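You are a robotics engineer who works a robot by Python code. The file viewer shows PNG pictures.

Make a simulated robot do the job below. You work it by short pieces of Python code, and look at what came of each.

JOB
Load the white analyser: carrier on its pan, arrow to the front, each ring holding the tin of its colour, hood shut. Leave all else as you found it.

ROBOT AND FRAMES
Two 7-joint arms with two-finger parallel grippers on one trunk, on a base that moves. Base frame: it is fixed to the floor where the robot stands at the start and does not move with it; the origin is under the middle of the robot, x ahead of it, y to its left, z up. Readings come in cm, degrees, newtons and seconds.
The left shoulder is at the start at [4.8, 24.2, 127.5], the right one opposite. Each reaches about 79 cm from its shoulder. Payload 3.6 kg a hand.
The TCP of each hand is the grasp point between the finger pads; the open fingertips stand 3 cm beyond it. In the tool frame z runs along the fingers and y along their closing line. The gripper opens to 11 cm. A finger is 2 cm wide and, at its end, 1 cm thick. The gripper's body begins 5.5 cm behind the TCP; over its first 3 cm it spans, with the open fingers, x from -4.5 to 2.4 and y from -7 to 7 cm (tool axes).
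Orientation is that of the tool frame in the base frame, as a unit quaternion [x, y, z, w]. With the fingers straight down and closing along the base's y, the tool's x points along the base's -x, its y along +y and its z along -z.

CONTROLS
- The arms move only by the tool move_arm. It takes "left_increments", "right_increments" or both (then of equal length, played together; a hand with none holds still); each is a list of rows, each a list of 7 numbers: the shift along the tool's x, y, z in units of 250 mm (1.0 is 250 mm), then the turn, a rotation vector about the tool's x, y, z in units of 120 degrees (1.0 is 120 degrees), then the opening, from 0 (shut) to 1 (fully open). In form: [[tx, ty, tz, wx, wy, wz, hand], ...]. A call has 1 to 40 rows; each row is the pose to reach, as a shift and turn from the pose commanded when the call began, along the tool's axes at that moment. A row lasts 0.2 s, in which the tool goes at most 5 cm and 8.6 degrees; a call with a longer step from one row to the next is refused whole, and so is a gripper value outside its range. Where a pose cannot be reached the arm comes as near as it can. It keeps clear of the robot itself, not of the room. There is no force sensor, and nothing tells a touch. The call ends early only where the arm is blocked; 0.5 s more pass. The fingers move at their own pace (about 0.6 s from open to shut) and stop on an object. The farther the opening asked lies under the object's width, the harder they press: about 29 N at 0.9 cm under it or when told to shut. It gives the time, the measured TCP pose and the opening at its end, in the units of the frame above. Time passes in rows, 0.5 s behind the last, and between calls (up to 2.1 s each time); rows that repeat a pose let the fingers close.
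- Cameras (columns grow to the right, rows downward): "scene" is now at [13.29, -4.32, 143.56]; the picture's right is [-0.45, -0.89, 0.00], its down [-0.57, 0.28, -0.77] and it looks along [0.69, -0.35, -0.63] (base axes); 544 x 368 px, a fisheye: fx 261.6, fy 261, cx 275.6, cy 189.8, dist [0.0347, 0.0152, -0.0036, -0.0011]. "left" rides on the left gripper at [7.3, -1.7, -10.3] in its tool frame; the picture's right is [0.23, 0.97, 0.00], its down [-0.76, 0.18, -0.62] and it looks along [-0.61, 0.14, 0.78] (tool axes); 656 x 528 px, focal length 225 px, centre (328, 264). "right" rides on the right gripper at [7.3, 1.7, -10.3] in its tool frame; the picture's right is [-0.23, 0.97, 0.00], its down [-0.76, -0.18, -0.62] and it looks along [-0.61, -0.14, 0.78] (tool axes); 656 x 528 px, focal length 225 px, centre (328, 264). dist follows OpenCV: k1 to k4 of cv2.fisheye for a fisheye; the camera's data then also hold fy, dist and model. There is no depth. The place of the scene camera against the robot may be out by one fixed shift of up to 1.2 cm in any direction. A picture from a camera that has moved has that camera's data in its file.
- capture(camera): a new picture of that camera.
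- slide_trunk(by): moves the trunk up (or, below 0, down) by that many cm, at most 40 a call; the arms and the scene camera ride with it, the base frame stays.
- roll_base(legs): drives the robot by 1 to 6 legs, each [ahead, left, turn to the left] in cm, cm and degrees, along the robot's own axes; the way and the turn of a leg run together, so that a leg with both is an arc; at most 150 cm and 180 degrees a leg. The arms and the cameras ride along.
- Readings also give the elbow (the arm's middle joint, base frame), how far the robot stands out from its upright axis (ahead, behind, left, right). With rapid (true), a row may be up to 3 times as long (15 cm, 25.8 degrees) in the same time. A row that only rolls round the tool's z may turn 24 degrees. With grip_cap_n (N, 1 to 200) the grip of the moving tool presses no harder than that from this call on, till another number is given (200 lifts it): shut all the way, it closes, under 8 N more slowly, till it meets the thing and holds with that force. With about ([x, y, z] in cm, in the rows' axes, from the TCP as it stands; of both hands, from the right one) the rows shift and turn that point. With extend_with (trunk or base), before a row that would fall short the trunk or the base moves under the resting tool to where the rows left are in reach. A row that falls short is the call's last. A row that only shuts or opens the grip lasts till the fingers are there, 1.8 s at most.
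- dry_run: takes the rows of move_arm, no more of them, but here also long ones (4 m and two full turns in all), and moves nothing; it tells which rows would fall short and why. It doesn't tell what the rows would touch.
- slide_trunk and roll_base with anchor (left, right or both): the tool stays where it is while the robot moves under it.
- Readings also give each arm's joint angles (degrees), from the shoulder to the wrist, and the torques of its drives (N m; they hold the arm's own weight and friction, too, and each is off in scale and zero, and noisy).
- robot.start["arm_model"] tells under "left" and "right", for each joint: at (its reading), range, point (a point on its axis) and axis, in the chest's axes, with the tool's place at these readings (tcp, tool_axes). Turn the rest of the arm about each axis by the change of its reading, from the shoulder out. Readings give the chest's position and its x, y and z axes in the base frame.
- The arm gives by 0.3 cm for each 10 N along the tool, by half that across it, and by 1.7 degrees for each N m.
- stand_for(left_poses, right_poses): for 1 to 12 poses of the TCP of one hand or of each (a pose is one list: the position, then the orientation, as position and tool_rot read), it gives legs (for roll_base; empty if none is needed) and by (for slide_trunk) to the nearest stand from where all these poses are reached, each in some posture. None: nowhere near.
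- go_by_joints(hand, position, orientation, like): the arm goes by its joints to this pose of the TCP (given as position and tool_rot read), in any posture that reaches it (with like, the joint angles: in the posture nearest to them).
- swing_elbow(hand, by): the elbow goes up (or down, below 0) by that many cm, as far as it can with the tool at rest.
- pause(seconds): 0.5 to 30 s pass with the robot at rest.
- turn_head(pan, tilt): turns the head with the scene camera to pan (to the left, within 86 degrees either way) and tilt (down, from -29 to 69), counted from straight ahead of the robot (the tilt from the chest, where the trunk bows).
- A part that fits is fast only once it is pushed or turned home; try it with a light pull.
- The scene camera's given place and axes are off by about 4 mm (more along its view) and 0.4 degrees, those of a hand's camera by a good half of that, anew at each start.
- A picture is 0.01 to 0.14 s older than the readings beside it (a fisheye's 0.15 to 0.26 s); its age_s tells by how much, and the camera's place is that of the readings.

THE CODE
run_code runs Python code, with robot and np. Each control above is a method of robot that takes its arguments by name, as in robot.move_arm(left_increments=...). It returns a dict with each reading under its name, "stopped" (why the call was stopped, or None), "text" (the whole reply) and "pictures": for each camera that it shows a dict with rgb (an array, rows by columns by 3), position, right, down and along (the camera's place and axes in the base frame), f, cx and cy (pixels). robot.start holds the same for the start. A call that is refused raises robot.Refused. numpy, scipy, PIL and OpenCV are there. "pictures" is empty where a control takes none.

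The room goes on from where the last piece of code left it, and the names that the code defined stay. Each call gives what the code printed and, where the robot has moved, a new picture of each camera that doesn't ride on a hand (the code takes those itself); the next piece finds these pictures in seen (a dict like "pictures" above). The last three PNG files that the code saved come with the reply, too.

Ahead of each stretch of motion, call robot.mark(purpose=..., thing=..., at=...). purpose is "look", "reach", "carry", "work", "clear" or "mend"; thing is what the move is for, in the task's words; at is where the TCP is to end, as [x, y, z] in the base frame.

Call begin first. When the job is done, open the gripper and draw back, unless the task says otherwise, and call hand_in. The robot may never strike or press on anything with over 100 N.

Request:
begin()

```text
The code runs in /workdir/runs/start0.
time_s: 0.0
left_position: [34.7, 3.44, 119.41]
left_tool_rot: [0.0, 1.0, 0.0, 0.0]
left_width: 11.02
left_joint angles: [119.6, 20.3, -95.3, 113.4, 144.6, -101.6, 122.4]
left_joint torques: [12.78, 0.66, 6.42, -2.91, -0.15, 0.16, -0.13]
left_elbow: [32.49, 32.55, 140.24]
right_position: [31.02, -27.25, 123.9]
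right_tool_rot: [0.001, 1.0, 0.001, 0.0]
right_width: 10.99
right_joint angles: [126.8, 67.0, -92.0, 130.8, 163.9, -128.2, 112.5]
right_joint torques: [7.43, -2.62, 5.35, -2.36, -0.08, -0.17, 0.06]
right_elbow: [17.49, -51.36, 135.47]
trunk travel left (down, up): [-39.0, 37.3]
robot x, y, heading: [-0.31, -0.13, 0.3]
stands out: [41.0, 27.0, 37.8, 58.1]
chest position: [2.9, -0.06, 127.79]
chest axes: [[0.9968, 0.0, -0.0794], [0.0, 1.0, 0.0001], [0.0794, -0.0001, 0.9968]]
head pan, tilt: [-26.7, 39.2]
at 0 s; pictures: scene
```

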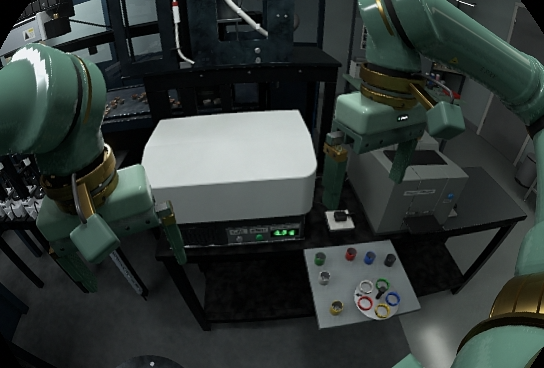

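```python
import numpy as np, cv2, json
from PIL import Image
print(robot.start.keys())
for k,v in robot.start.items():
    if k not in('pictures','text'): print(k, v)
P={}
for c in ['scene','left','right']:
    r=robot.capture(camera=c)
    p=r['pictures'][c]; P[c]=p
    print({k:v for k,v in p.items() if k!='rgb'})
    Image.fromarray(p['rgb']).resize((p['rgb'].shape[1]*2,p['rgb'].shape[0]*2),Image.LANCZOS).save(f'{c}0.png')
```

```text
dict_keys(['stopped', 'text', 'time_s', 'left_position', 'left_tool_rot', 'left_width', 'left_joint angles', 'left_joint torques', 'left_elbow', 'right_position', 'right_tool_rot', 'right_width', 'right_joint angles', 'right_joint torques', 'right_elbow', 'trunk travel left (down, up)', 'robot x, y, heading', 'stands out', 'chest position', 'chest axes', 'head pan, tilt', 'pictures', 'arm_model'])
stopped None
time_s 0.0
left_position [34.7, 3.44, 119.41]
left_tool_rot [0.0, 1.0, 0.0, 0.0]
left_width 11.02
left_joint angles [119.6, 20.3, -95.3, 113.4, 144.6, -101.6, 122.4]
left_joint torques [12.78, 0.66, 6.42, -2.91, -0.15, 0.16, -0.13]
left_elbow [32.49, 32.55, 140.24]
right_position [31.02, -27.25, 123.9]
right_tool_rot [0.001, 1.0, 0.001, 0.0]
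right_width 10.99
right_joint angles [126.8, 67.0, -92.0, 130.8, 163.9, -128.2, 112.5]
right_joint torques [7.43, -2.62, 5.35, -2.36, -0.08, -0.17, 0.06]
right_elbow [17.49, -51.36, 135.47]
trunk travel left (down, up) [-39.0, 37.3]
robot x, y, heading [-0.31, -0.13, 0.3]
stands out [41.0, 27.0, 37.8, 58.1]
chest position [2.9, -0.06, 127.79]
chest axes [[0.9968, 0.0, -0.0794], [0.0, 1.0, 0.0001], [0.0794, -0.0001, 0.9968]]
head pan, tilt [-26.7, 39.2]
arm_model {'left': {'at': [119.63, 20.29, -95.29, 113.36, 144.58, -101.57, 122.36], 'range': [[-66.0, 170.0], [-23.0, 147.0], [-147.0, 147.0], [2.0, 144.0], [-164.0, 164.0], [-164.0, 164.0], [-172.0, 172.0]], 'point': [[1.96, 17.38, -0.1], [1.96, 24.19, -0.1], [9.59, 27.43, 4.24], [28.4, 32.28, 14.64], [30.92, 22.96, 15.06], [30.81, 3.48, 13.09], [31.25, 3.48, 7.61]], 'axis': [[0.0, -1.0, 0.0001], [-0.4947, 0.0001, 0.869], [-0.8152, -0.3468, -0.464], [0.4648, 0.0864, -0.8812], [0.0059, 0.9949, 0.1006], [-0.7694, 0.4628, 0.4403], [-0.0797, -0.0001, 0.9968]], 'slides': [False, False, False, False, False, False, False], 'tcp': [32.32, 3.48, -5.85], 'tool_axes': [[-0.9968, -0.0008, -0.0797], [-0.0008, 1.0, 0.0], [0.0797, 0.0001, -0.9968]]}, 'right': {'at': [126.78, 66.96, -92.01, 130.77, 163.86, -128.16, 112.54], 'range': [[-66.0, 170.0], [-23.0, 147.0], [-147.0, 147.0], [2.0, 144.0], [-164.0, 164.0], [-164.0, 164.0], [-172.0, 172.0]], 'point': [[1.96, -17.35, -0.09], [1.96, -24.15, -0.09], [4.89, -32.77, 2.1], [13.94, -51.72, 8.75], [19.48, -44.74, 12.5], [26.7, -27.17, 17.25], [27.14, -27.17, 11.77]], 'axis': [[0.0, -1.0, 0.0001], [0.5991, -0.0001, -0.8007], [0.3134, -0.9202, 0.2346], [-0.5729, 0.0138, 0.8195], [0.3689, 0.8972, 0.2427], [0.8372, 0.331, -0.4354], [0.0792, -0.0005, -0.9969]], 'slides': [False, False, False, False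, False, False, False], 'tcp': [28.21, -27.18, -1.69], 'tool_axes': [[-0.9969, 0.0009, -0.0792], [0.001, 1.0, -0.0004], [0.0792, -0.0005, -0.9969]]}}
{'position': array([ 13.29,  -4.32, 143.56]), 'right': array([-4.490e-01, -8.935e-01,  1.000e-04]), 'down': array([-0.5652,  0.284 , -0.7745]), 'along': array([ 0.692 , -0.3478, -0.6326]), 'f': 261.6, 'cx': 275.6, 'cy': 189.8, 'fy': 261.0, 'dist': array([ 0.0347,  0.0152, -0.0036, -0.0011]), 'model': 'fisheye', 'age_s': 0.163}
{'position': array([ 27.35,   1.68, 129.76]), 'right': array([-2.280e-01,  9.737e-01,  9.000e-04]), 'down': array([0.7618, 0.1779, 0.6229]), 'along': array([ 0.6063,  0.1427, -0.7823]), 'f': 225.3, 'cx': 328.0, 'cy': 264.0, 'age_s': 0.097}
{'position': array([ 23.65, -25.47, 134.18]), 'right': array([ 2.281e-01,  9.736e-01, -7.000e-04]), 'down': array([ 0.7622, -0.1782,  0.6224]), 'along': array([ 0.6058, -0.1425, -0.7827]), 'f': 225.3, 'cx': 328.0, 'cy': 264.0, 'age_s': 0.097}
at 0 s; pictures: scene0.png, left0.png, right0.png
```

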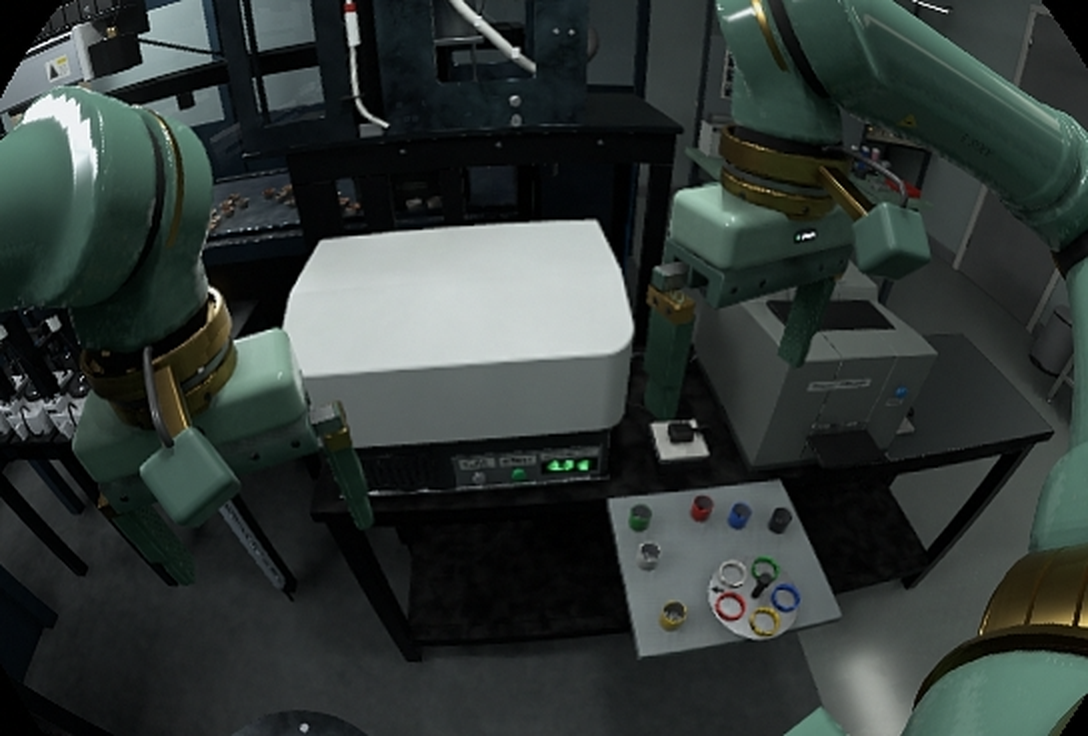

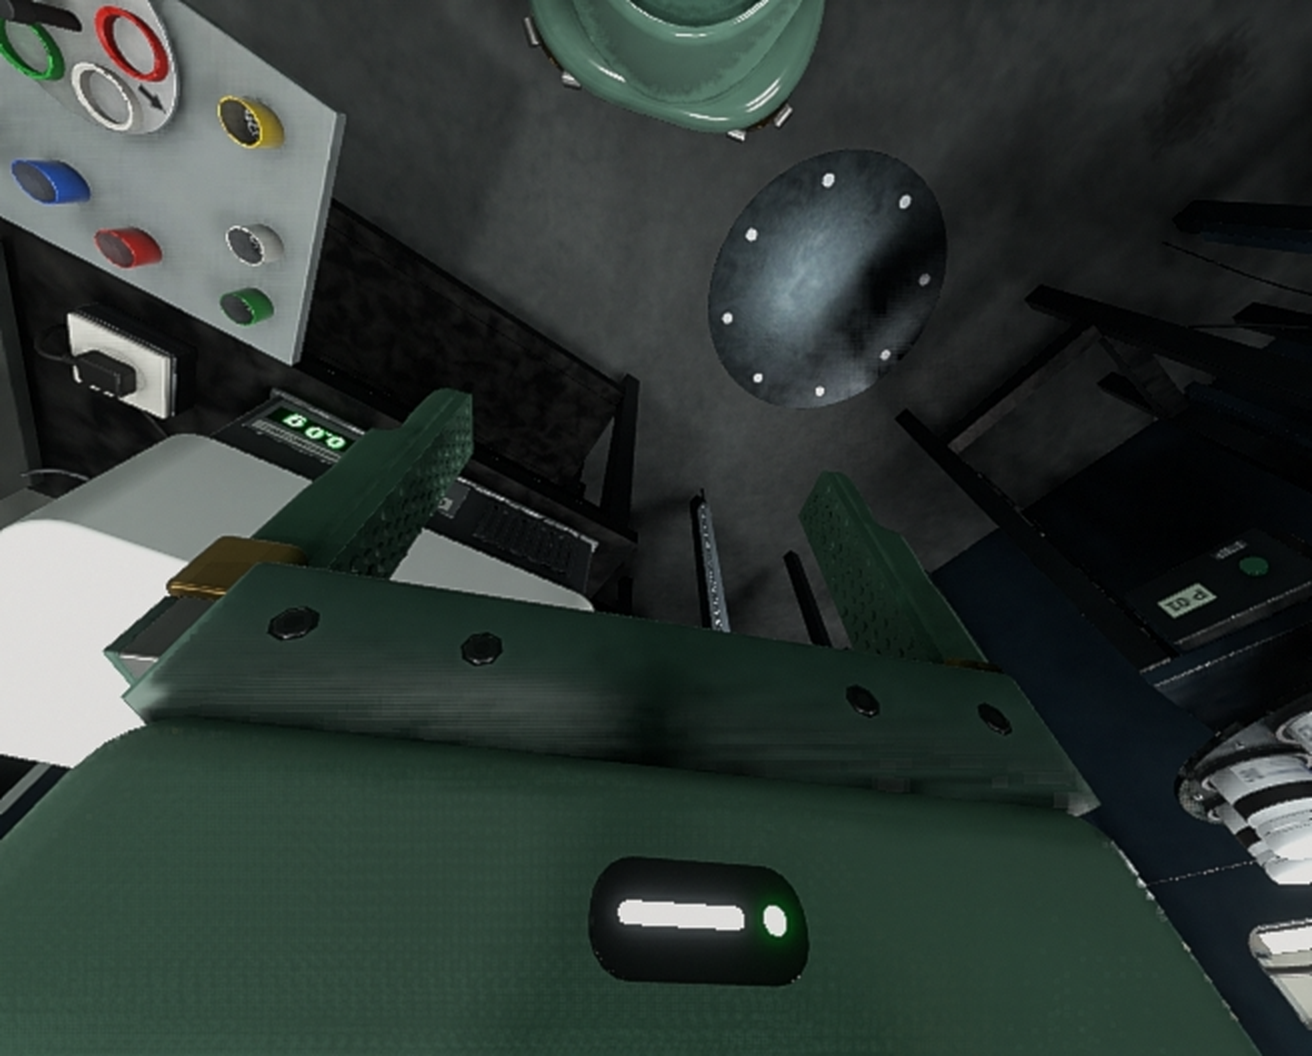

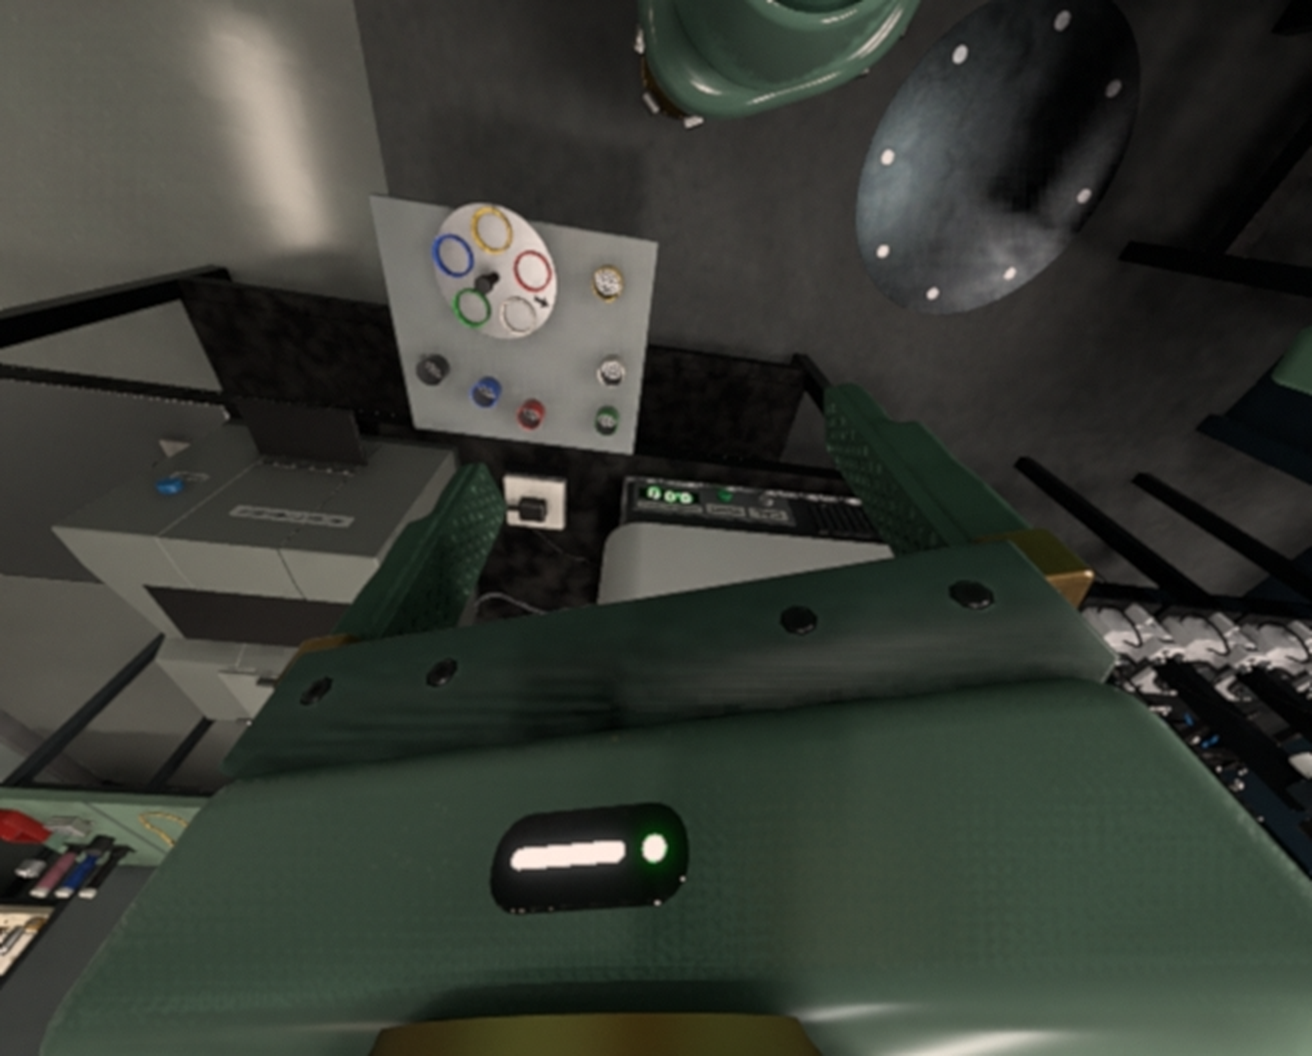

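```python
from scipy.spatial.transform import Rotation as Rot, Slerp
def ray(p,u,v):
    if p.get('model')=='fisheye':
        K=np.array([[p['f'],0,p['cx']],[0,p['fy'],p['cy']],[0,0,1.]])
        xy=cv2.fisheye.undistortPoints(np.array([[[u,v]]],float),K,np.array(p['dist'],float))[0,0]
    else:
        xy=[(u-p['cx'])/p['f'],(v-p['cy'])/p['f']]
    d=xy[0]*np.array(p['right'])+xy[1]*np.array(p['down'])+np.array(p['along'])
    return np.array(p['position'],float), d/np.linalg.norm(d)
def proj(p,X):
    X=np.atleast_2d(np.array(X,float))-p['position']
    c=np.stack([X@p['right'],X@p['down'],X@p['along']],1)
    if p.get('model')=='fisheye':
        r=np.hypot(c[:,0],c[:,1]); th=np.arctan2(r,c[:,2]); k=p['dist']
        td=th*(1+k[0]*th**2+k[1]*th**4+k[2]*th**6+k[3]*th**8)
        return np.stack([p['cx']+p['f']*td*c[:,0]/r,p['cy']+p['fy']*td*c[:,1]/r],1)
    return np.stack([p['cx']+p['f']*c[:,0]/c[:,2],p['cy']+p['f']*c[:,1]/c[:,2]],1)
def tri(obs):
    A=np.zeros((3,3));b=np.zeros(3);rs=[ray(*o) for o in obs]
    for o,d in rs:
        M=np.eye(3)-np.outer(d,d);A+=M;b+=M@o
    X=np.linalg.solve(A,b)
    return X,[round(float(np.linalg.norm(np.cross(X-o,d))),2) for o,d in rs]
def onz(p,u,v,z):
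    o,d=ray(p,u,v); return o+d*(z-o[2])/d[2]
def crop(p,x0,y0,x1,y1,s,name,gamma=1.0,grid=True,rot=False,pts=None):
    im=p['rgb'][y0:y1,x0:x1].astype(float)/255
    im=(im**gamma*255).astype(np.uint8)
    im=cv2.resize(im,None,fx=s,fy=s,interpolation=cv2.INTER_CUBIC)
    if grid:
        st=10 if s>=5 else 20
        for x in range((x0+st-1)//st*st,x1,st):
            X=int((x-x0+.5)*s);cv2.line(im,(X,0),(X,8),(255,255,0),1);cv2.putText(im,str(x),(X-12,20),0,.4,(255,255,0),1)
        for y in range((y0+st-1)//st*st,y1,st):
            Y=int((y-y0+.5)*s);cv2.line(im,(0,Y),(8,Y),(255,255,0),1);cv2.putText(im,str(y),(10,Y+4),0,.4,(255,255,0),1)
    if pts is not None:
        for u,v in pts:
            cv2.circle(im,(int((u-x0+.5)*s),int((v-y0+.5)*s)),1,(255,0,255),-1)
    if rot: im=im[::-1,::-1]
    Image.fromarray(im).save(name)
crop(P['scene'],170,205,330,260,8,'a.png',0.7)
crop(P['scene'],295,200,430,335,8,'b.png',0.8)
crop(P['right'],180,90,440,290,5,'c.png',0.7,rot=False)
```

```text
at 0 s; pictures: a.png, b.png, c.png
```

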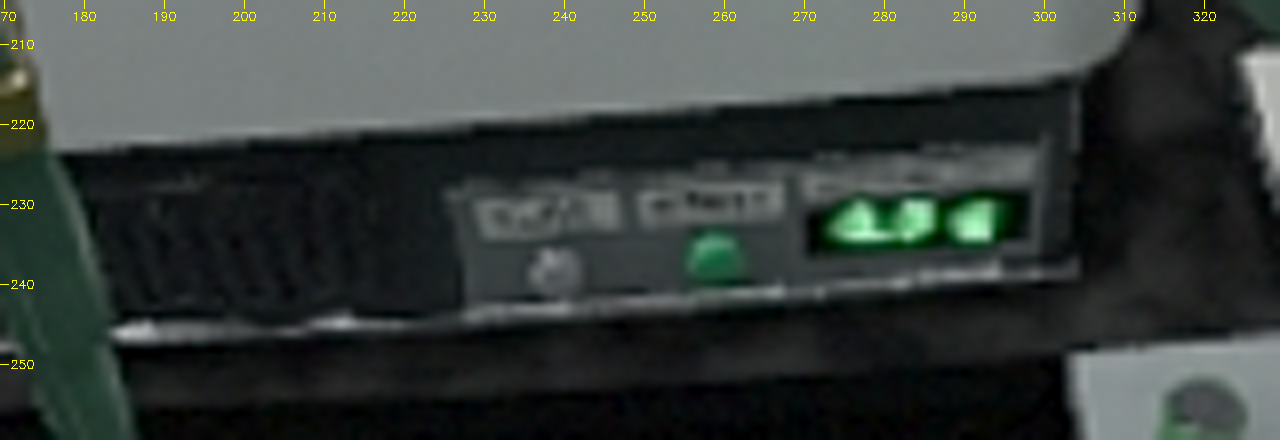

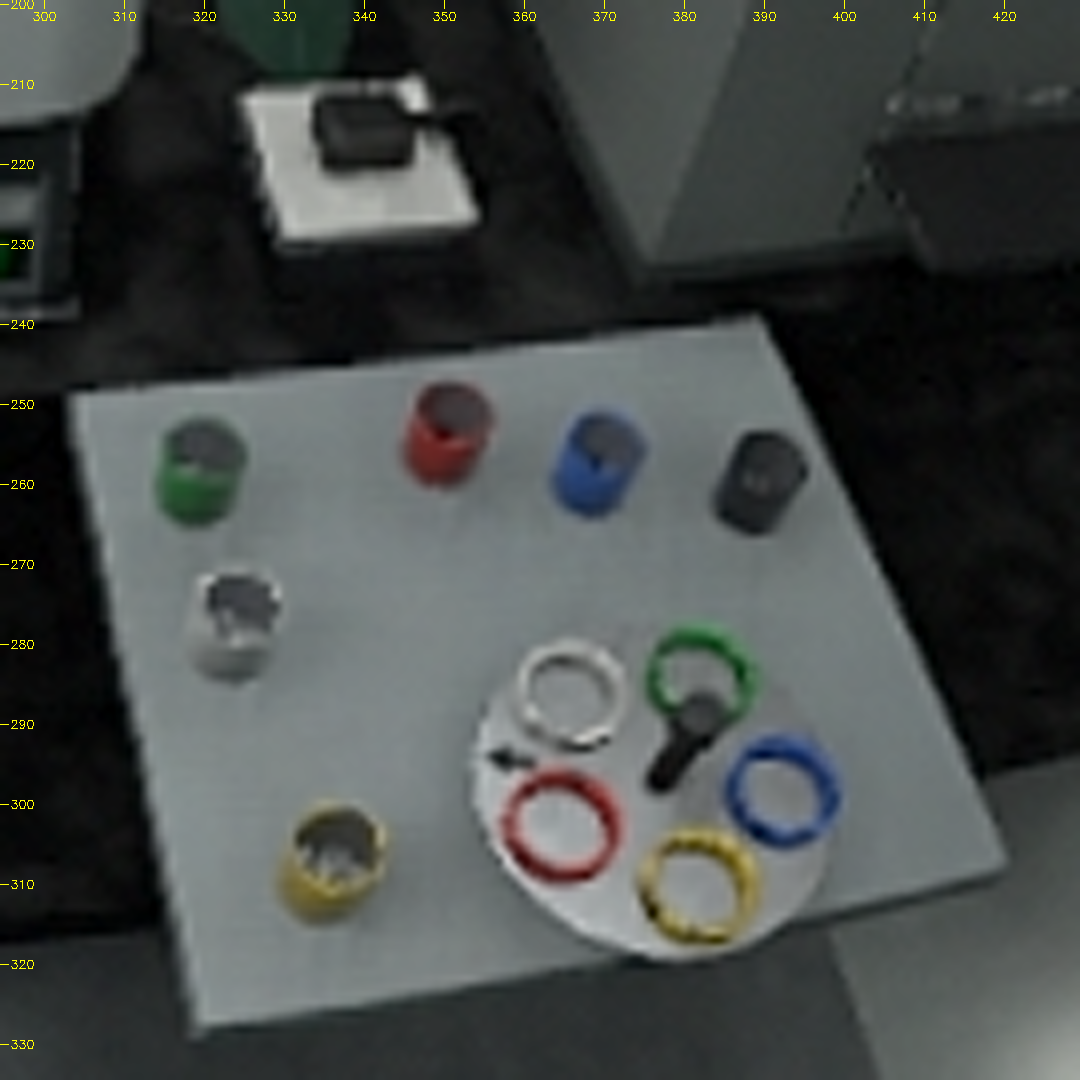

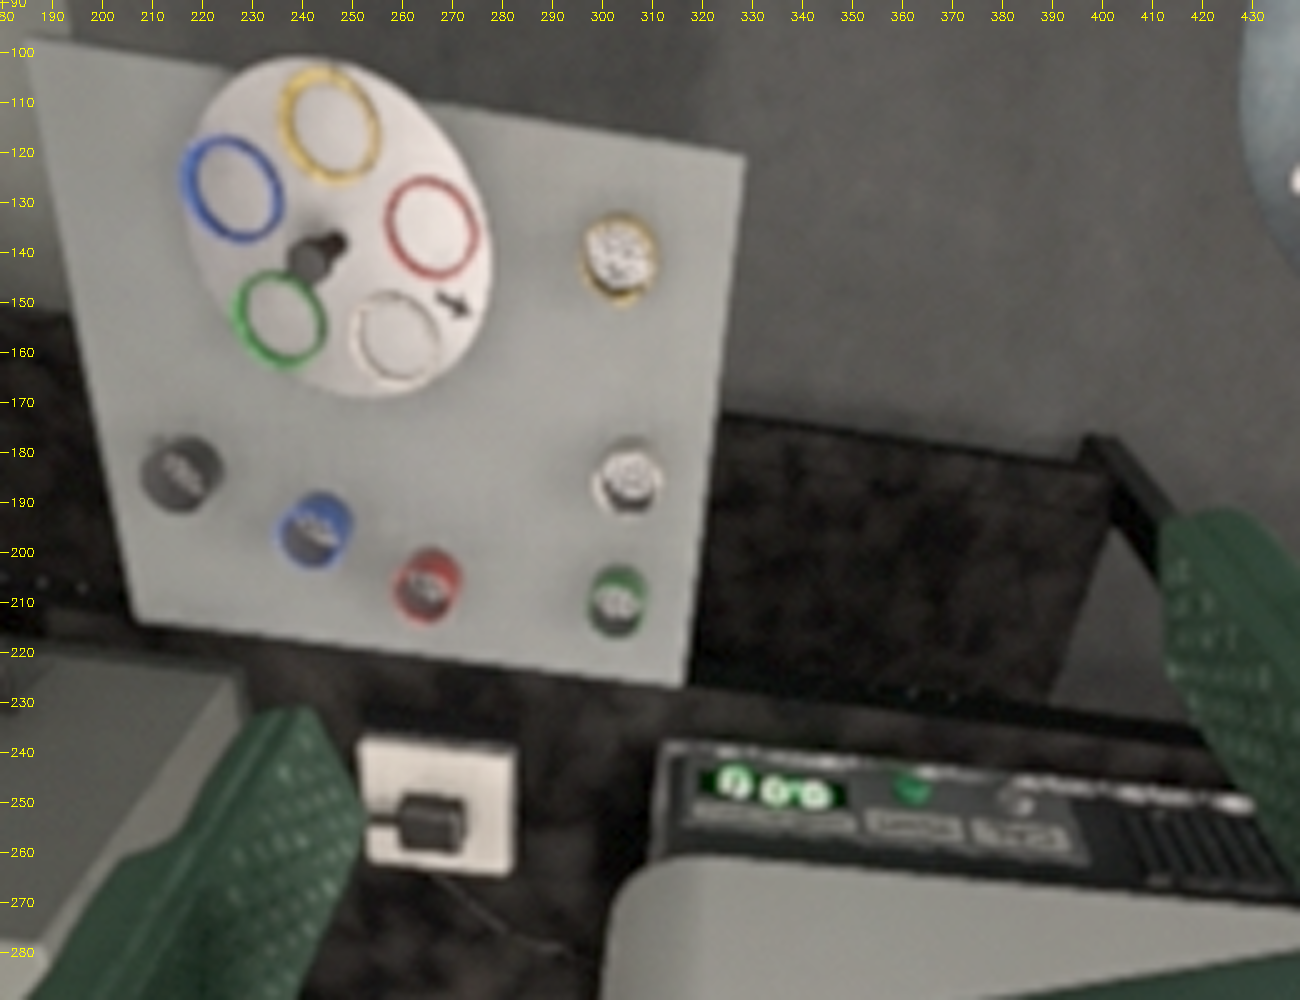

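```python
crop(P['left'],0,0,200,200,6,'a.png',0.8)
crop(P['left'],100,180,320,320,6,'b.png',0.6)
S,L,R=P['scene'],P['left'],P['right']
def px(x,y,x0,y0,s): return (x0+x/s-.5,y0+y/s-.5)
pts={
'trayFL':[(S,*px(195,1030,295,200,8)),(R,*px(745,157,180,90,5)),(L,172.5,57)],
'trayBL':[(S,*px(70,395,295,200,8)),(R,*px(685,686,180,90,5)),(L,146,182)],
'trayBR':[(S,*px(762,315,295,200,8)),(R,*px(135,621,180,90,5))],
'trayFR':[(S,*px(1005,862,295,200,8)),(R,*px(25,38,180,90,5))],
'knob':[(S,*px(703,712,295,200,8)),(R,*px(310,262,180,90,5))],
'green_btn':[(S,*px(716,256,170,205,8)),(R,*px(912,789,180,90,5))],
'grey_btn':[(S,*px(555,270,170,205,8)),(R,*px(1015,798,180,90,5))],
'ringW':[(S,*px(570,692,295,200,8)),(R,*px(397,338,180,90,5))],
'ringR':[(S,*px(562,825,295,200,8)),(R,*px(432,228,180,90,5))],
'ringY':[(S,*px(700,885,295,200,8)),(R,*px(330,125,180,90,5))],
'ringB':[(S,*px(783,790,295,200,8)),(R,*px(232,188,180,90,5))],
'ringG':[(S,*px(702,677,295,200,8)),(R,*px(280,319,180,90,5))],
'tinY':[(S,*px(340,843,295,200,8)),(R,*px(619,262,180,90,5))],
}
for k,o in pts.items():
    X,e=tri(o);print(k,X.round(1),e)
```

```text
trayFL [ 30.2 -26.4  74.9] [0.82, 0.6, 0.31]
trayBL [ 54.8 -35.8  76.5] [0.9, 0.63, 0.29]
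trayBR [ 43.  -62.9  78.8] [0.64, 0.64]
trayFR [ 19.3 -53.7  77.9] [0.43, 0.43]
knob [ 28.8 -44.   83.9] [0.5, 0.5]
green_btn [ 63.1 -24.1  79.8] [0.98, 0.98]
grey_btn [ 65.6 -18.2  79.2] [1.03, 1.03]
ringW [ 33.  -43.2  79.7] [0.65, 0.65]
ringR [ 29.4 -40.3  78.4] [0.6, 0.6]
ringY [ 24.9 -42.8  78.9] [0.55, 0.55]
ringB [ 26.  -47.7  79.2] [0.55, 0.55]
ringG [ 31.1 -48.1  79.3] [0.58, 0.58]
tinY [ 32.4 -32.6  79.7] [0.65, 0.65]
at 0 s; pictures: a.png, b.png
```

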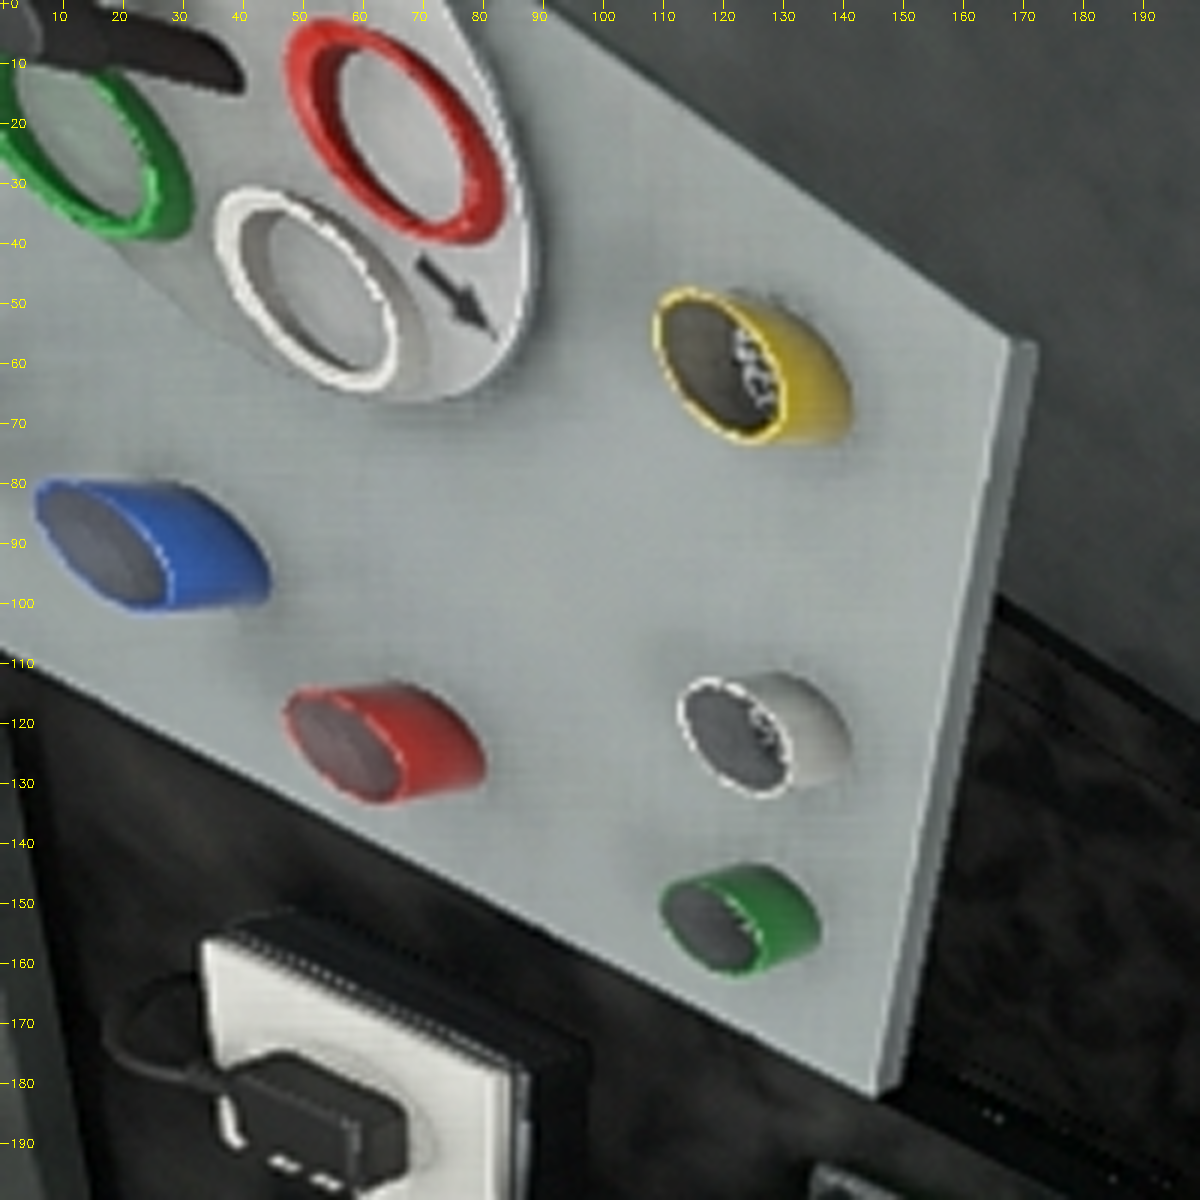

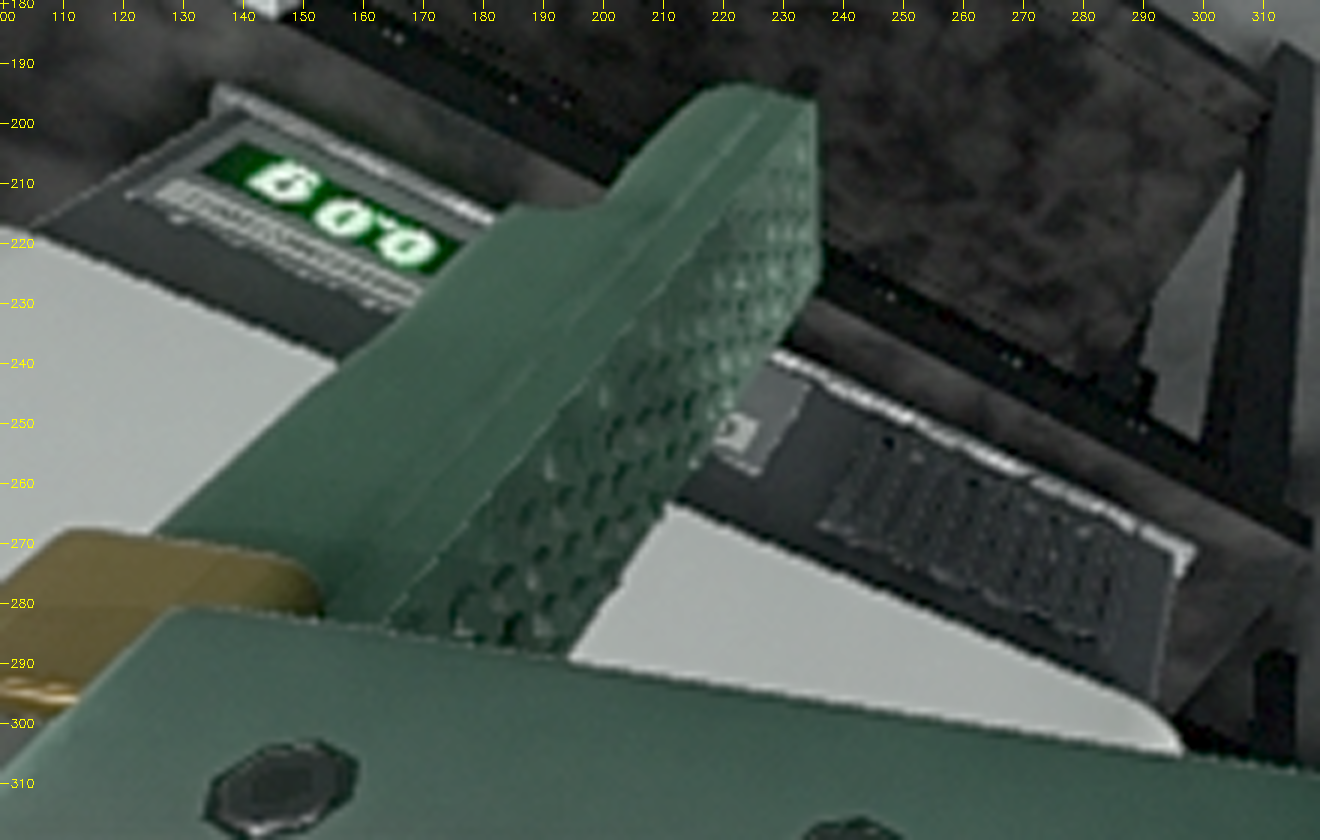

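```python
def s_(x,y): return (S,*px(x,y,295,200,8))
def s2(x,y): return (S,*px(x,y,170,205,8))
def r_(x,y): return (R,*px(x,y,180,90,5))
def l_(x,y): return (L,*px(x,y,0,0,6))
def l2(x,y): return (L,*px(x,y,100,180,6))
pts={
'trayFL':[s_(195,1028),r_(745,157),l_(1008,340)],
'trayBL':[s_(70,395),r_(685,686),l_(875,1095)],
'ringW':[s_(570,692),r_(397,338),l_(307,290)],
'ringR':[s_(562,825),r_(432,228),l_(388,128)],
'tinY':[s_(340,843),r_(619,264),l_(720,365)],
'tinW':[s_(242,600),r_(628,485),l_(736,738)],
'tinG':[s_(206,445),r_(617,608),l_(712,925)],
'tinR':[s_(456,407),r_(425,594),l_(345,745)],
'tinB':[s_(609,438),r_(310,538),l_(102,545)],
'arrowtip':[s_(484,756),r_(473,316),l_(500,342)],
'sockFL':[s_(282,240),r_(514,748),l_(527,1075)],
'sockFR':[s_(478,217),r_(360,738),l_(203,943)],
'disp_g':[s2(975,222),r_(735,782),l2(280,180)],
}
for k,o in pts.items():
    X,e=tri(o[1:]); oo,d=ray(*o[0]); res=(X-oo)-((X-oo)@d)*d
    print(k,X.round(1),e,res.round(2))
```

```text
trayFL [ 29.9 -26.8  75.6] [0.13, 0.13] [-1.04 -0.88  0.01]
trayBL [ 54.6 -36.2  76. ] [0.14, 0.14] [-1.18 -0.55 -0.49]
ringW [ 32.9 -44.   78.3] [0.24, 0.24] [-1.07 -0.37 -0.11]
ringR [ 29.1 -40.8  77.8] [0.12, 0.12] [-1.01 -0.46 -0.  ]
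tinY [ 32.1 -33.   78.9] [0.1, 0.1] [-1.09 -0.43 -0.15]
tinW [ 41.7 -35.5  78.8] [0.23, 0.23] [-1.28 -0.48 -0.36]
tinG [ 47.8 -37.9  79. ] [0.29, 0.29] [-1.44 -0.43 -0.59]
tinR [ 44.6 -47.4  79.2] [0.23, 0.23] [-1.32 -0.29 -0.48]
tinB [ 40.5 -51.9  79.2] [0.23, 0.23] [-1.21 -0.23 -0.37]
arrowtip [ 33.1 -40.7  76.5] [0.22, 0.22] [-1.01 -0.46 -0.07]
sockFL [ 55.  -46.4  78.8] [0.37, 0.37] [-1.54 -0.27 -0.87]
sockFR [ 51.9 -54.2  79.9] [0.44, 0.44] [-1.26 -0.39 -0.49]
disp_g [ 58.7 -34.1  80.9] [0.28, 0.28] [-1.27 -0.75 -0.61]
at 0 s; pictures: none, as the robot has not moved
```

```python
from scipy.optimize import least_squares
def fitshift(x):
    S2=dict(S);S2['position']=S['position']+x
    res=[]
    for k,o in pts.items():
        X,_=tri([(S2,o[0][1],o[0][2])]+o[1:])
        for p,u,v in [(S2,o[0][1],o[0][2])]+o[1:]:
            res+=list(proj(p,X)[0]-[u,v])
    return np.r_[res,x*0.5]
f=least_squares(fitshift,np.zeros(3));print(f.x,np.abs(f.fun).mean())
SH=f.x.copy()
def fix(p):
    q=dict(p);q['position']=np.array(p['position'])+SH;return q
Sf=fix(S)
for k,o in pts.items():
    X,e=tri([(Sf,o[0][1],o[0][2])]+o[1:]);print(k,X.round(1),e)
crop(S,130,95,330,260,6,'a.png',0.8)
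crop(L,0,200,150,400,5,'b.png',1.0)
crop(R,290,225,450,310,8,'c.png',0.6)
```

```text
[-0.52833917 -1.13291938 -1.7232436 ] 0.5668280698346988
trayFL [ 29.9 -26.7  75.6] [0.19, 0.17, 0.15]
trayBL [ 54.6 -36.2  75.9] [0.07, 0.11, 0.18]
ringW [ 32.9 -43.9  78.3] [0.12, 0.26, 0.24]
ringR [ 29.1 -40.7  77.7] [0.16, 0.15, 0.13]
tinY [ 32.1 -33.   78.9] [0.04, 0.12, 0.08]
tinW [ 41.7 -35.5  78.9] [0.07, 0.27, 0.2]
tinG [ 47.8 -37.9  79.2] [0.15, 0.37, 0.23]
tinR [ 44.6 -47.3  79.3] [0.09, 0.28, 0.19]
tinB [ 40.5 -51.8  79.3] [0.07, 0.26, 0.21]
arrowtip [ 33.1 -40.7  76.4] [0.12, 0.22, 0.24]
sockFL [ 55.  -46.3  79.1] [0.25, 0.48, 0.28]
sockFR [ 51.9 -54.2  79.9] [0.12, 0.43, 0.46]
disp_g [ 58.7 -34.1  80.8] [0.09, 0.26, 0.31]
at 0 s; pictures: a.png, b.png, c.png
```

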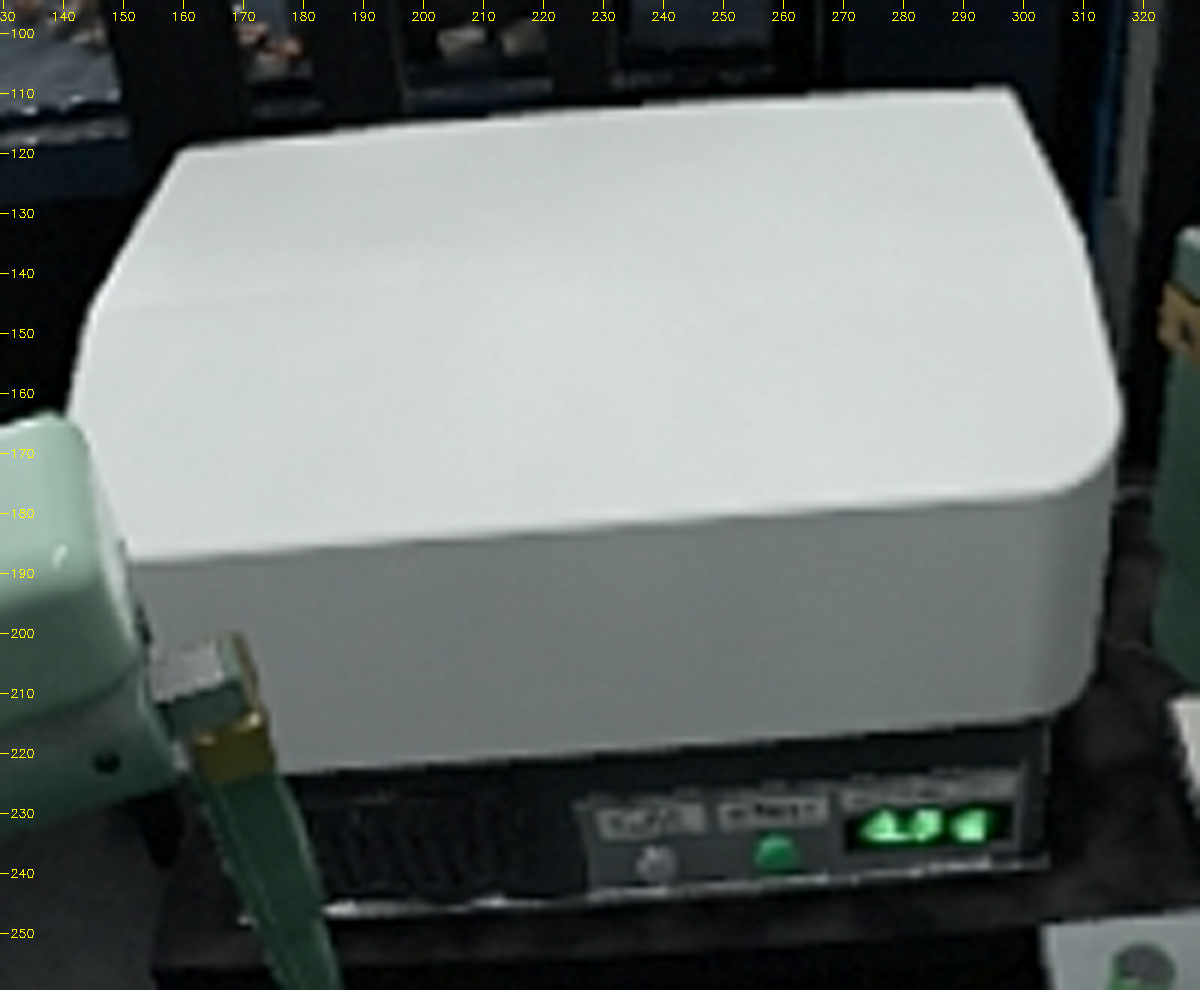

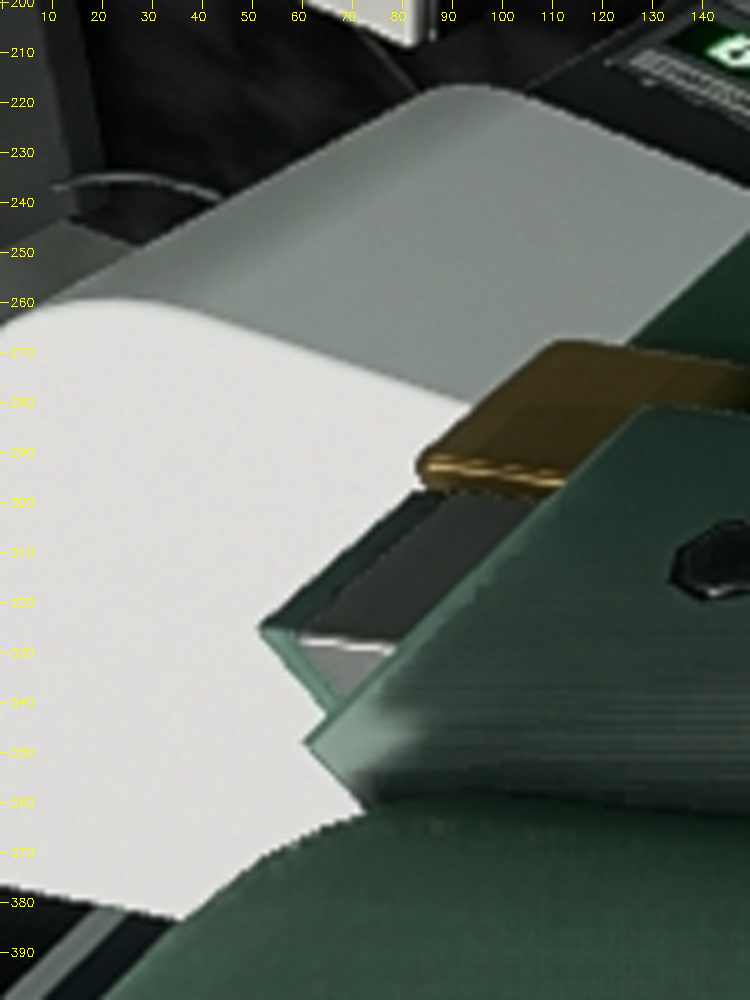

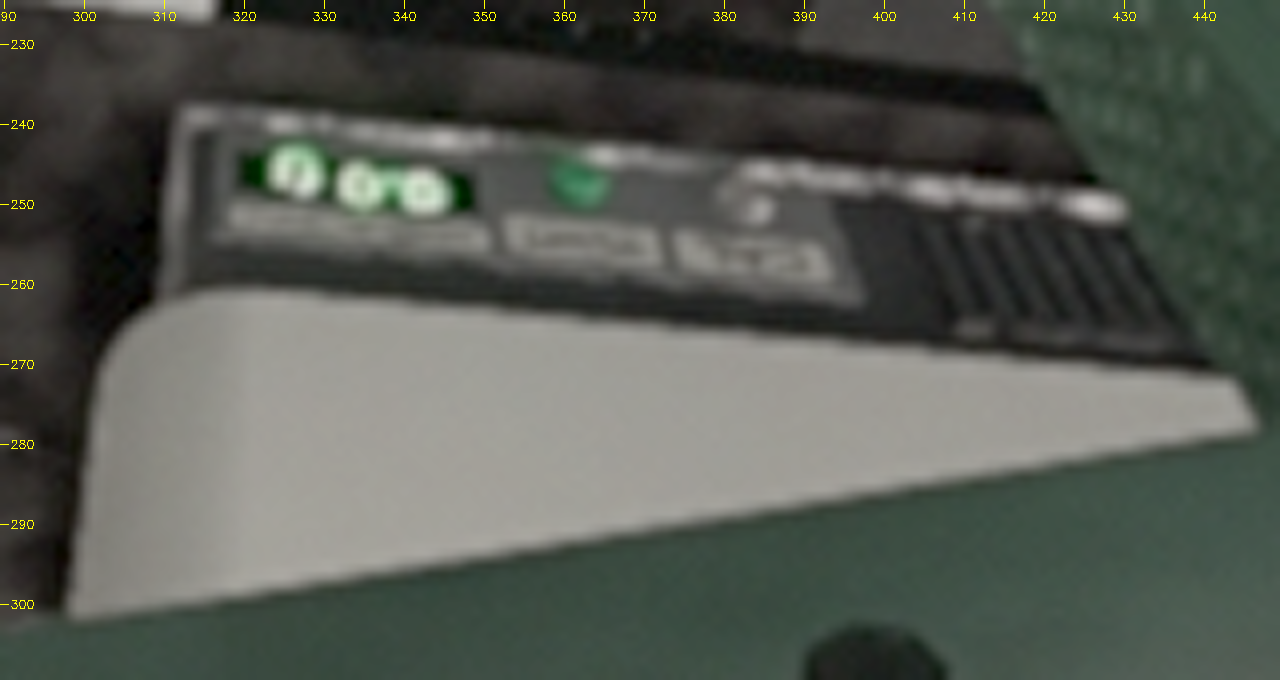

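```python
def sa(x,y): return (Sf,*px(x,y,130,95,6))
def lb(x,y): return (L,*px(x,y,0,200,5))
def rc(x,y): return (R,*px(x,y,290,225,8))
q={'baseFR_bot':[sa(1046,862),rc(178,108),l2(220,88)],
'hoodFR_bot':[sa(1030,717),rc(235,288),lb(515,88)],
'hoodFR_top':[sa(1040,492),lb(185,310)],
'grey':[sa(657,861),rc(748,200)],
'green':[sa(776,852),rc(583,184)],
'baseFL_bot':[sa(243,918),l2(1194,548)],
'panelTL':[sa(575,803),rc(863,302),l2(760,473)],
}
Q={}
for k,o in q.items():
    X,e=tri(o);Q[k]=X;print(k,X.round(1),e)
d=Q['baseFL_bot']-Q['baseFR_bot'];print(np.degrees(np.arctan2(d[1],d[0]))-90,np.linalg.norm(d))
for nm,o in [('tabedge1',sa(170,968)),('tabedge2',sa(1040,925))]:
    print(nm,onz(*o,75.8).round(1))
for z in (98,100,102):
  print(z,[onz(*sa(*o),z).round(1) for o in [(180,150),(1010,88),(90,310),(1085,240),(130,558)]])
```

```text
baseFR_bot [ 57.6 -38.4  76.8] [0.11, 0.28, 0.29]
hoodFR_bot [ 56.  -35.3  90.7] [0.12, 0.21, 0.24]
hoodFR_top [ 56.3 -34.8 103.8] [0.22, 0.22]
grey [ 63.4 -18.5  81.1] [0.14, 0.14]
green [ 61.3 -24.2  81.1] [0.12, 0.12]
baseFL_bot [75.5  3.2 73.9] [0.06, 0.06]
panelTL [ 66.2 -15.4  84.4] [0.12, 0.16, 0.27]
-23.29909900691662 45.35235143908877
tabedge1 [71.8  7.6 75.8]
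tabedge2 [ 54.7 -36.2  75.8]
98 [array([128.8,  -5.4,  98. ]), array([107.4, -64.2,  98. ]), array([105.6,   2.5,  98. ]), array([ 83.7, -55.4,  98. ]), array([77.7,  1.9, 98. ])]
100 [array([123.5,  -5.4, 100. ]), array([103.1, -61.5, 100. ]), array([101.3,   2.1, 100. ]), array([ 80.5, -53.1, 100. ]), array([ 74.7,   1.6, 100. ])]
102 [array([118.2,  -5.4, 102. ]), array([ 98.8, -58.8, 102. ]), array([ 97.1,   1.7, 102. ]), array([ 77.2, -50.8, 102. ]), array([ 71.8,   1.3, 102. ])]
at 0 s; pictures: none, as the robot has not moved
```

```python
TH=np.radians(-22.0)
O=np.array([54.6,-36.2,0]);Aa=np.array([np.cos(TH),np.sin(TH),0]);Bb=np.array([-np.sin(TH),np.cos(TH),0]);Z=np.array([0,0,1.])
def W(a,b,z): return O+a*Aa+b*Bb+z*Z
def T(X): X=np.array(X,float)-O; return np.array([X@Aa,X@Bb,X[2]])
R0=Rot.from_quat([0,1,0,0])
def ori(yaw,pitch=0,roll=0):
    # yaw relative to table frame; pitch: fingers raised from straight down toward ahead
    return Rot.from_euler('z',np.degrees(TH)+yaw,degrees=True)*Rot.from_euler('y',-pitch,degrees=True)*R0*Rot.from_euler('z',roll,degrees=True)
def pose(X,r): return [float(x) for x in list(X)+list(r.as_quat())]
for k,v in Q.items(): print(k,T(v).round(1))
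print(ori(0,60).as_matrix().round(2))
rp=[pose(W(-21,-18,83),ori(0)),pose(W(-22,-5.5,79),ori(0)),pose(W(-7,-20,79),ori(0)),pose(W(20,21,98),ori(0)),pose(W(24,24,94),ori(0))]
lp=[pose(W(-1,19.7,82.5),ori(0,60)),pose(W(-8,19.7,86),ori(0,60))]
for a in [dict(left_poses=lp),dict(right_poses=rp),dict(left_poses=lp,right_poses=rp),dict(right_poses=lp)]:
    try:
        r=robot.stand_for(**a);print(r['text'])
    except Exception as e: print(e)
```

```text
baseFR_bot [ 3.6 -0.9 76.8]
hoodFR_bot [ 0.9  1.4 90.7]
hoodFR_top [  1.1   1.9 103.8]
grey [ 1.5 19.6 81.1]
green [ 1.7 13.6 81.1]
baseFL_bot [ 4.6 44.4 73.9]
panelTL [ 3.  23.6 84.4]
[[-0.46  0.37  0.8 ]
 [ 0.19  0.93 -0.32]
 [-0.87  0.   -0.5 ]]
legs: []
by: -30.0
legs: [[37.5, 0.0, 0.0]]
by: 0.0
legs: [[22.5, -15.0, 0.0], [0.0, 0.0, 15.0]]
by: 0.0
legs: []
by: -10.0
at 0 s; pictures: scene
```

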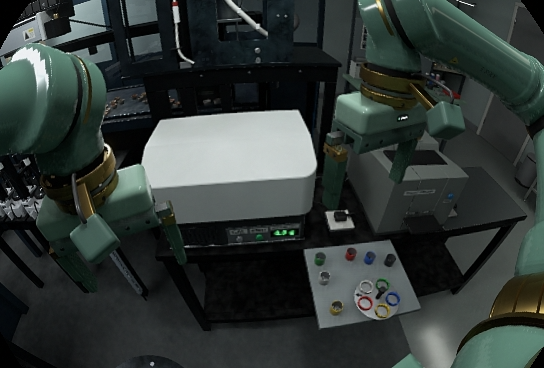

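```python
crop(L,240,0,440,90,6,'a.png',0.7)
crop(R,300,0,480,80,6,'b.png',0.7)
for z in (0,10,20,30):
    print(z,[onz(L,u/2,v/2,z)[:2].round(0) for u,v in [(530,5),(570,75),(650,115),(735,132),(785,110),(822,10)]])
    print(z,[onz(R,u/2,v/2,z)[:2].round(0) for u,v in [(640,10),(650,95),(720,117),(860,75),(915,10)]])
# floor plate
X,e=tri([(L,828/2,180/2),(R,960/2,55/2)]);print(X,e)
X,e=tri([(L,752/2,235/2),(R,888/2,157/2)]);print(X,e)
X,e=tri([(L,727/2,318/2),(R,882/2,251/2)]);print(X,e)
print([onz(L,u/2,v/2,0)[:2].round(0) for u,v in [(710,300),(850,150),(945,250),(810,407)]])
# table leg, shelf
X,e=tri([(L,632/2,378/2),(R,800/2,356/2),(Sf,415/2,660/2)]);print('leg foot',X,T(X),e)
X,e=tri([(L,622/2,395/2),(R,797/2,364/2),(Sf,412/2,640/2)]);print('shelf',X,T(X),e)
im=cv2.resize(((L['rgb']/255.)**0.5*255).astype(np.uint8),None,fx=2,fy=2);Image.fromarray(im).save('c.png')
```

```text
0 [array([  9., -27.]), array([ 17., -19.]), array([19., -2.]), array([17., 17.]), array([12., 26.]), array([-3., 27.])]
0 [array([ -1., -23.]), array([ 11., -24.]), array([ 18., -10.]), array([18., 20.]), array([11., 30.])]
10 [array([ 10., -25.]), array([ 17., -17.]), array([19., -1.]), array([18., 16.]), array([13., 24.]), array([-1., 25.])]
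10 [array([  1., -23.]), array([ 12., -24.]), array([ 18., -11.]), array([19., 17.]), array([12., 26.])]
20 [array([ 12., -23.]), array([ 18., -16.]), array([20., -1.]), array([19., 15.]), array([14., 22.]), array([ 1., 23.])]
20 [array([  2., -23.]), array([ 13., -24.]), array([ 19., -12.]), array([19., 13.]), array([13., 22.])]
30 [array([ 13., -21.]), array([ 19., -14.]), array([21., -1.]), array([20., 13.]), array([15., 20.]), array([ 4., 21.])]
30 [array([  4., -24.]), array([ 14., -24.]), array([ 19., -13.]), array([19., 10.]), array([14., 18.])]
[19.97302129 41.09859179 -2.21686503] [0.16, 0.16]
[34.02095095 27.82781895 -2.48405462] [0.28, 0.28]
[53.60720083 28.06057622 -2.85766555] [0.37, 0.37]
[array([50., 22.]), array([14., 43.]), array([26., 75.]), array([72., 60.])]
leg foot [74.84307617  5.55083611  0.37403189] [ 3.1289149  46.29389096  0.37403189] [0.32, 0.33, 0.33]
shelf [75.61417691  3.34317993  9.38422184] [ 4.67086962 44.53584722  9.38422184] [1.36, 2.42, 1.08]
at 0 s; pictures: a.png, b.png, c.png
```

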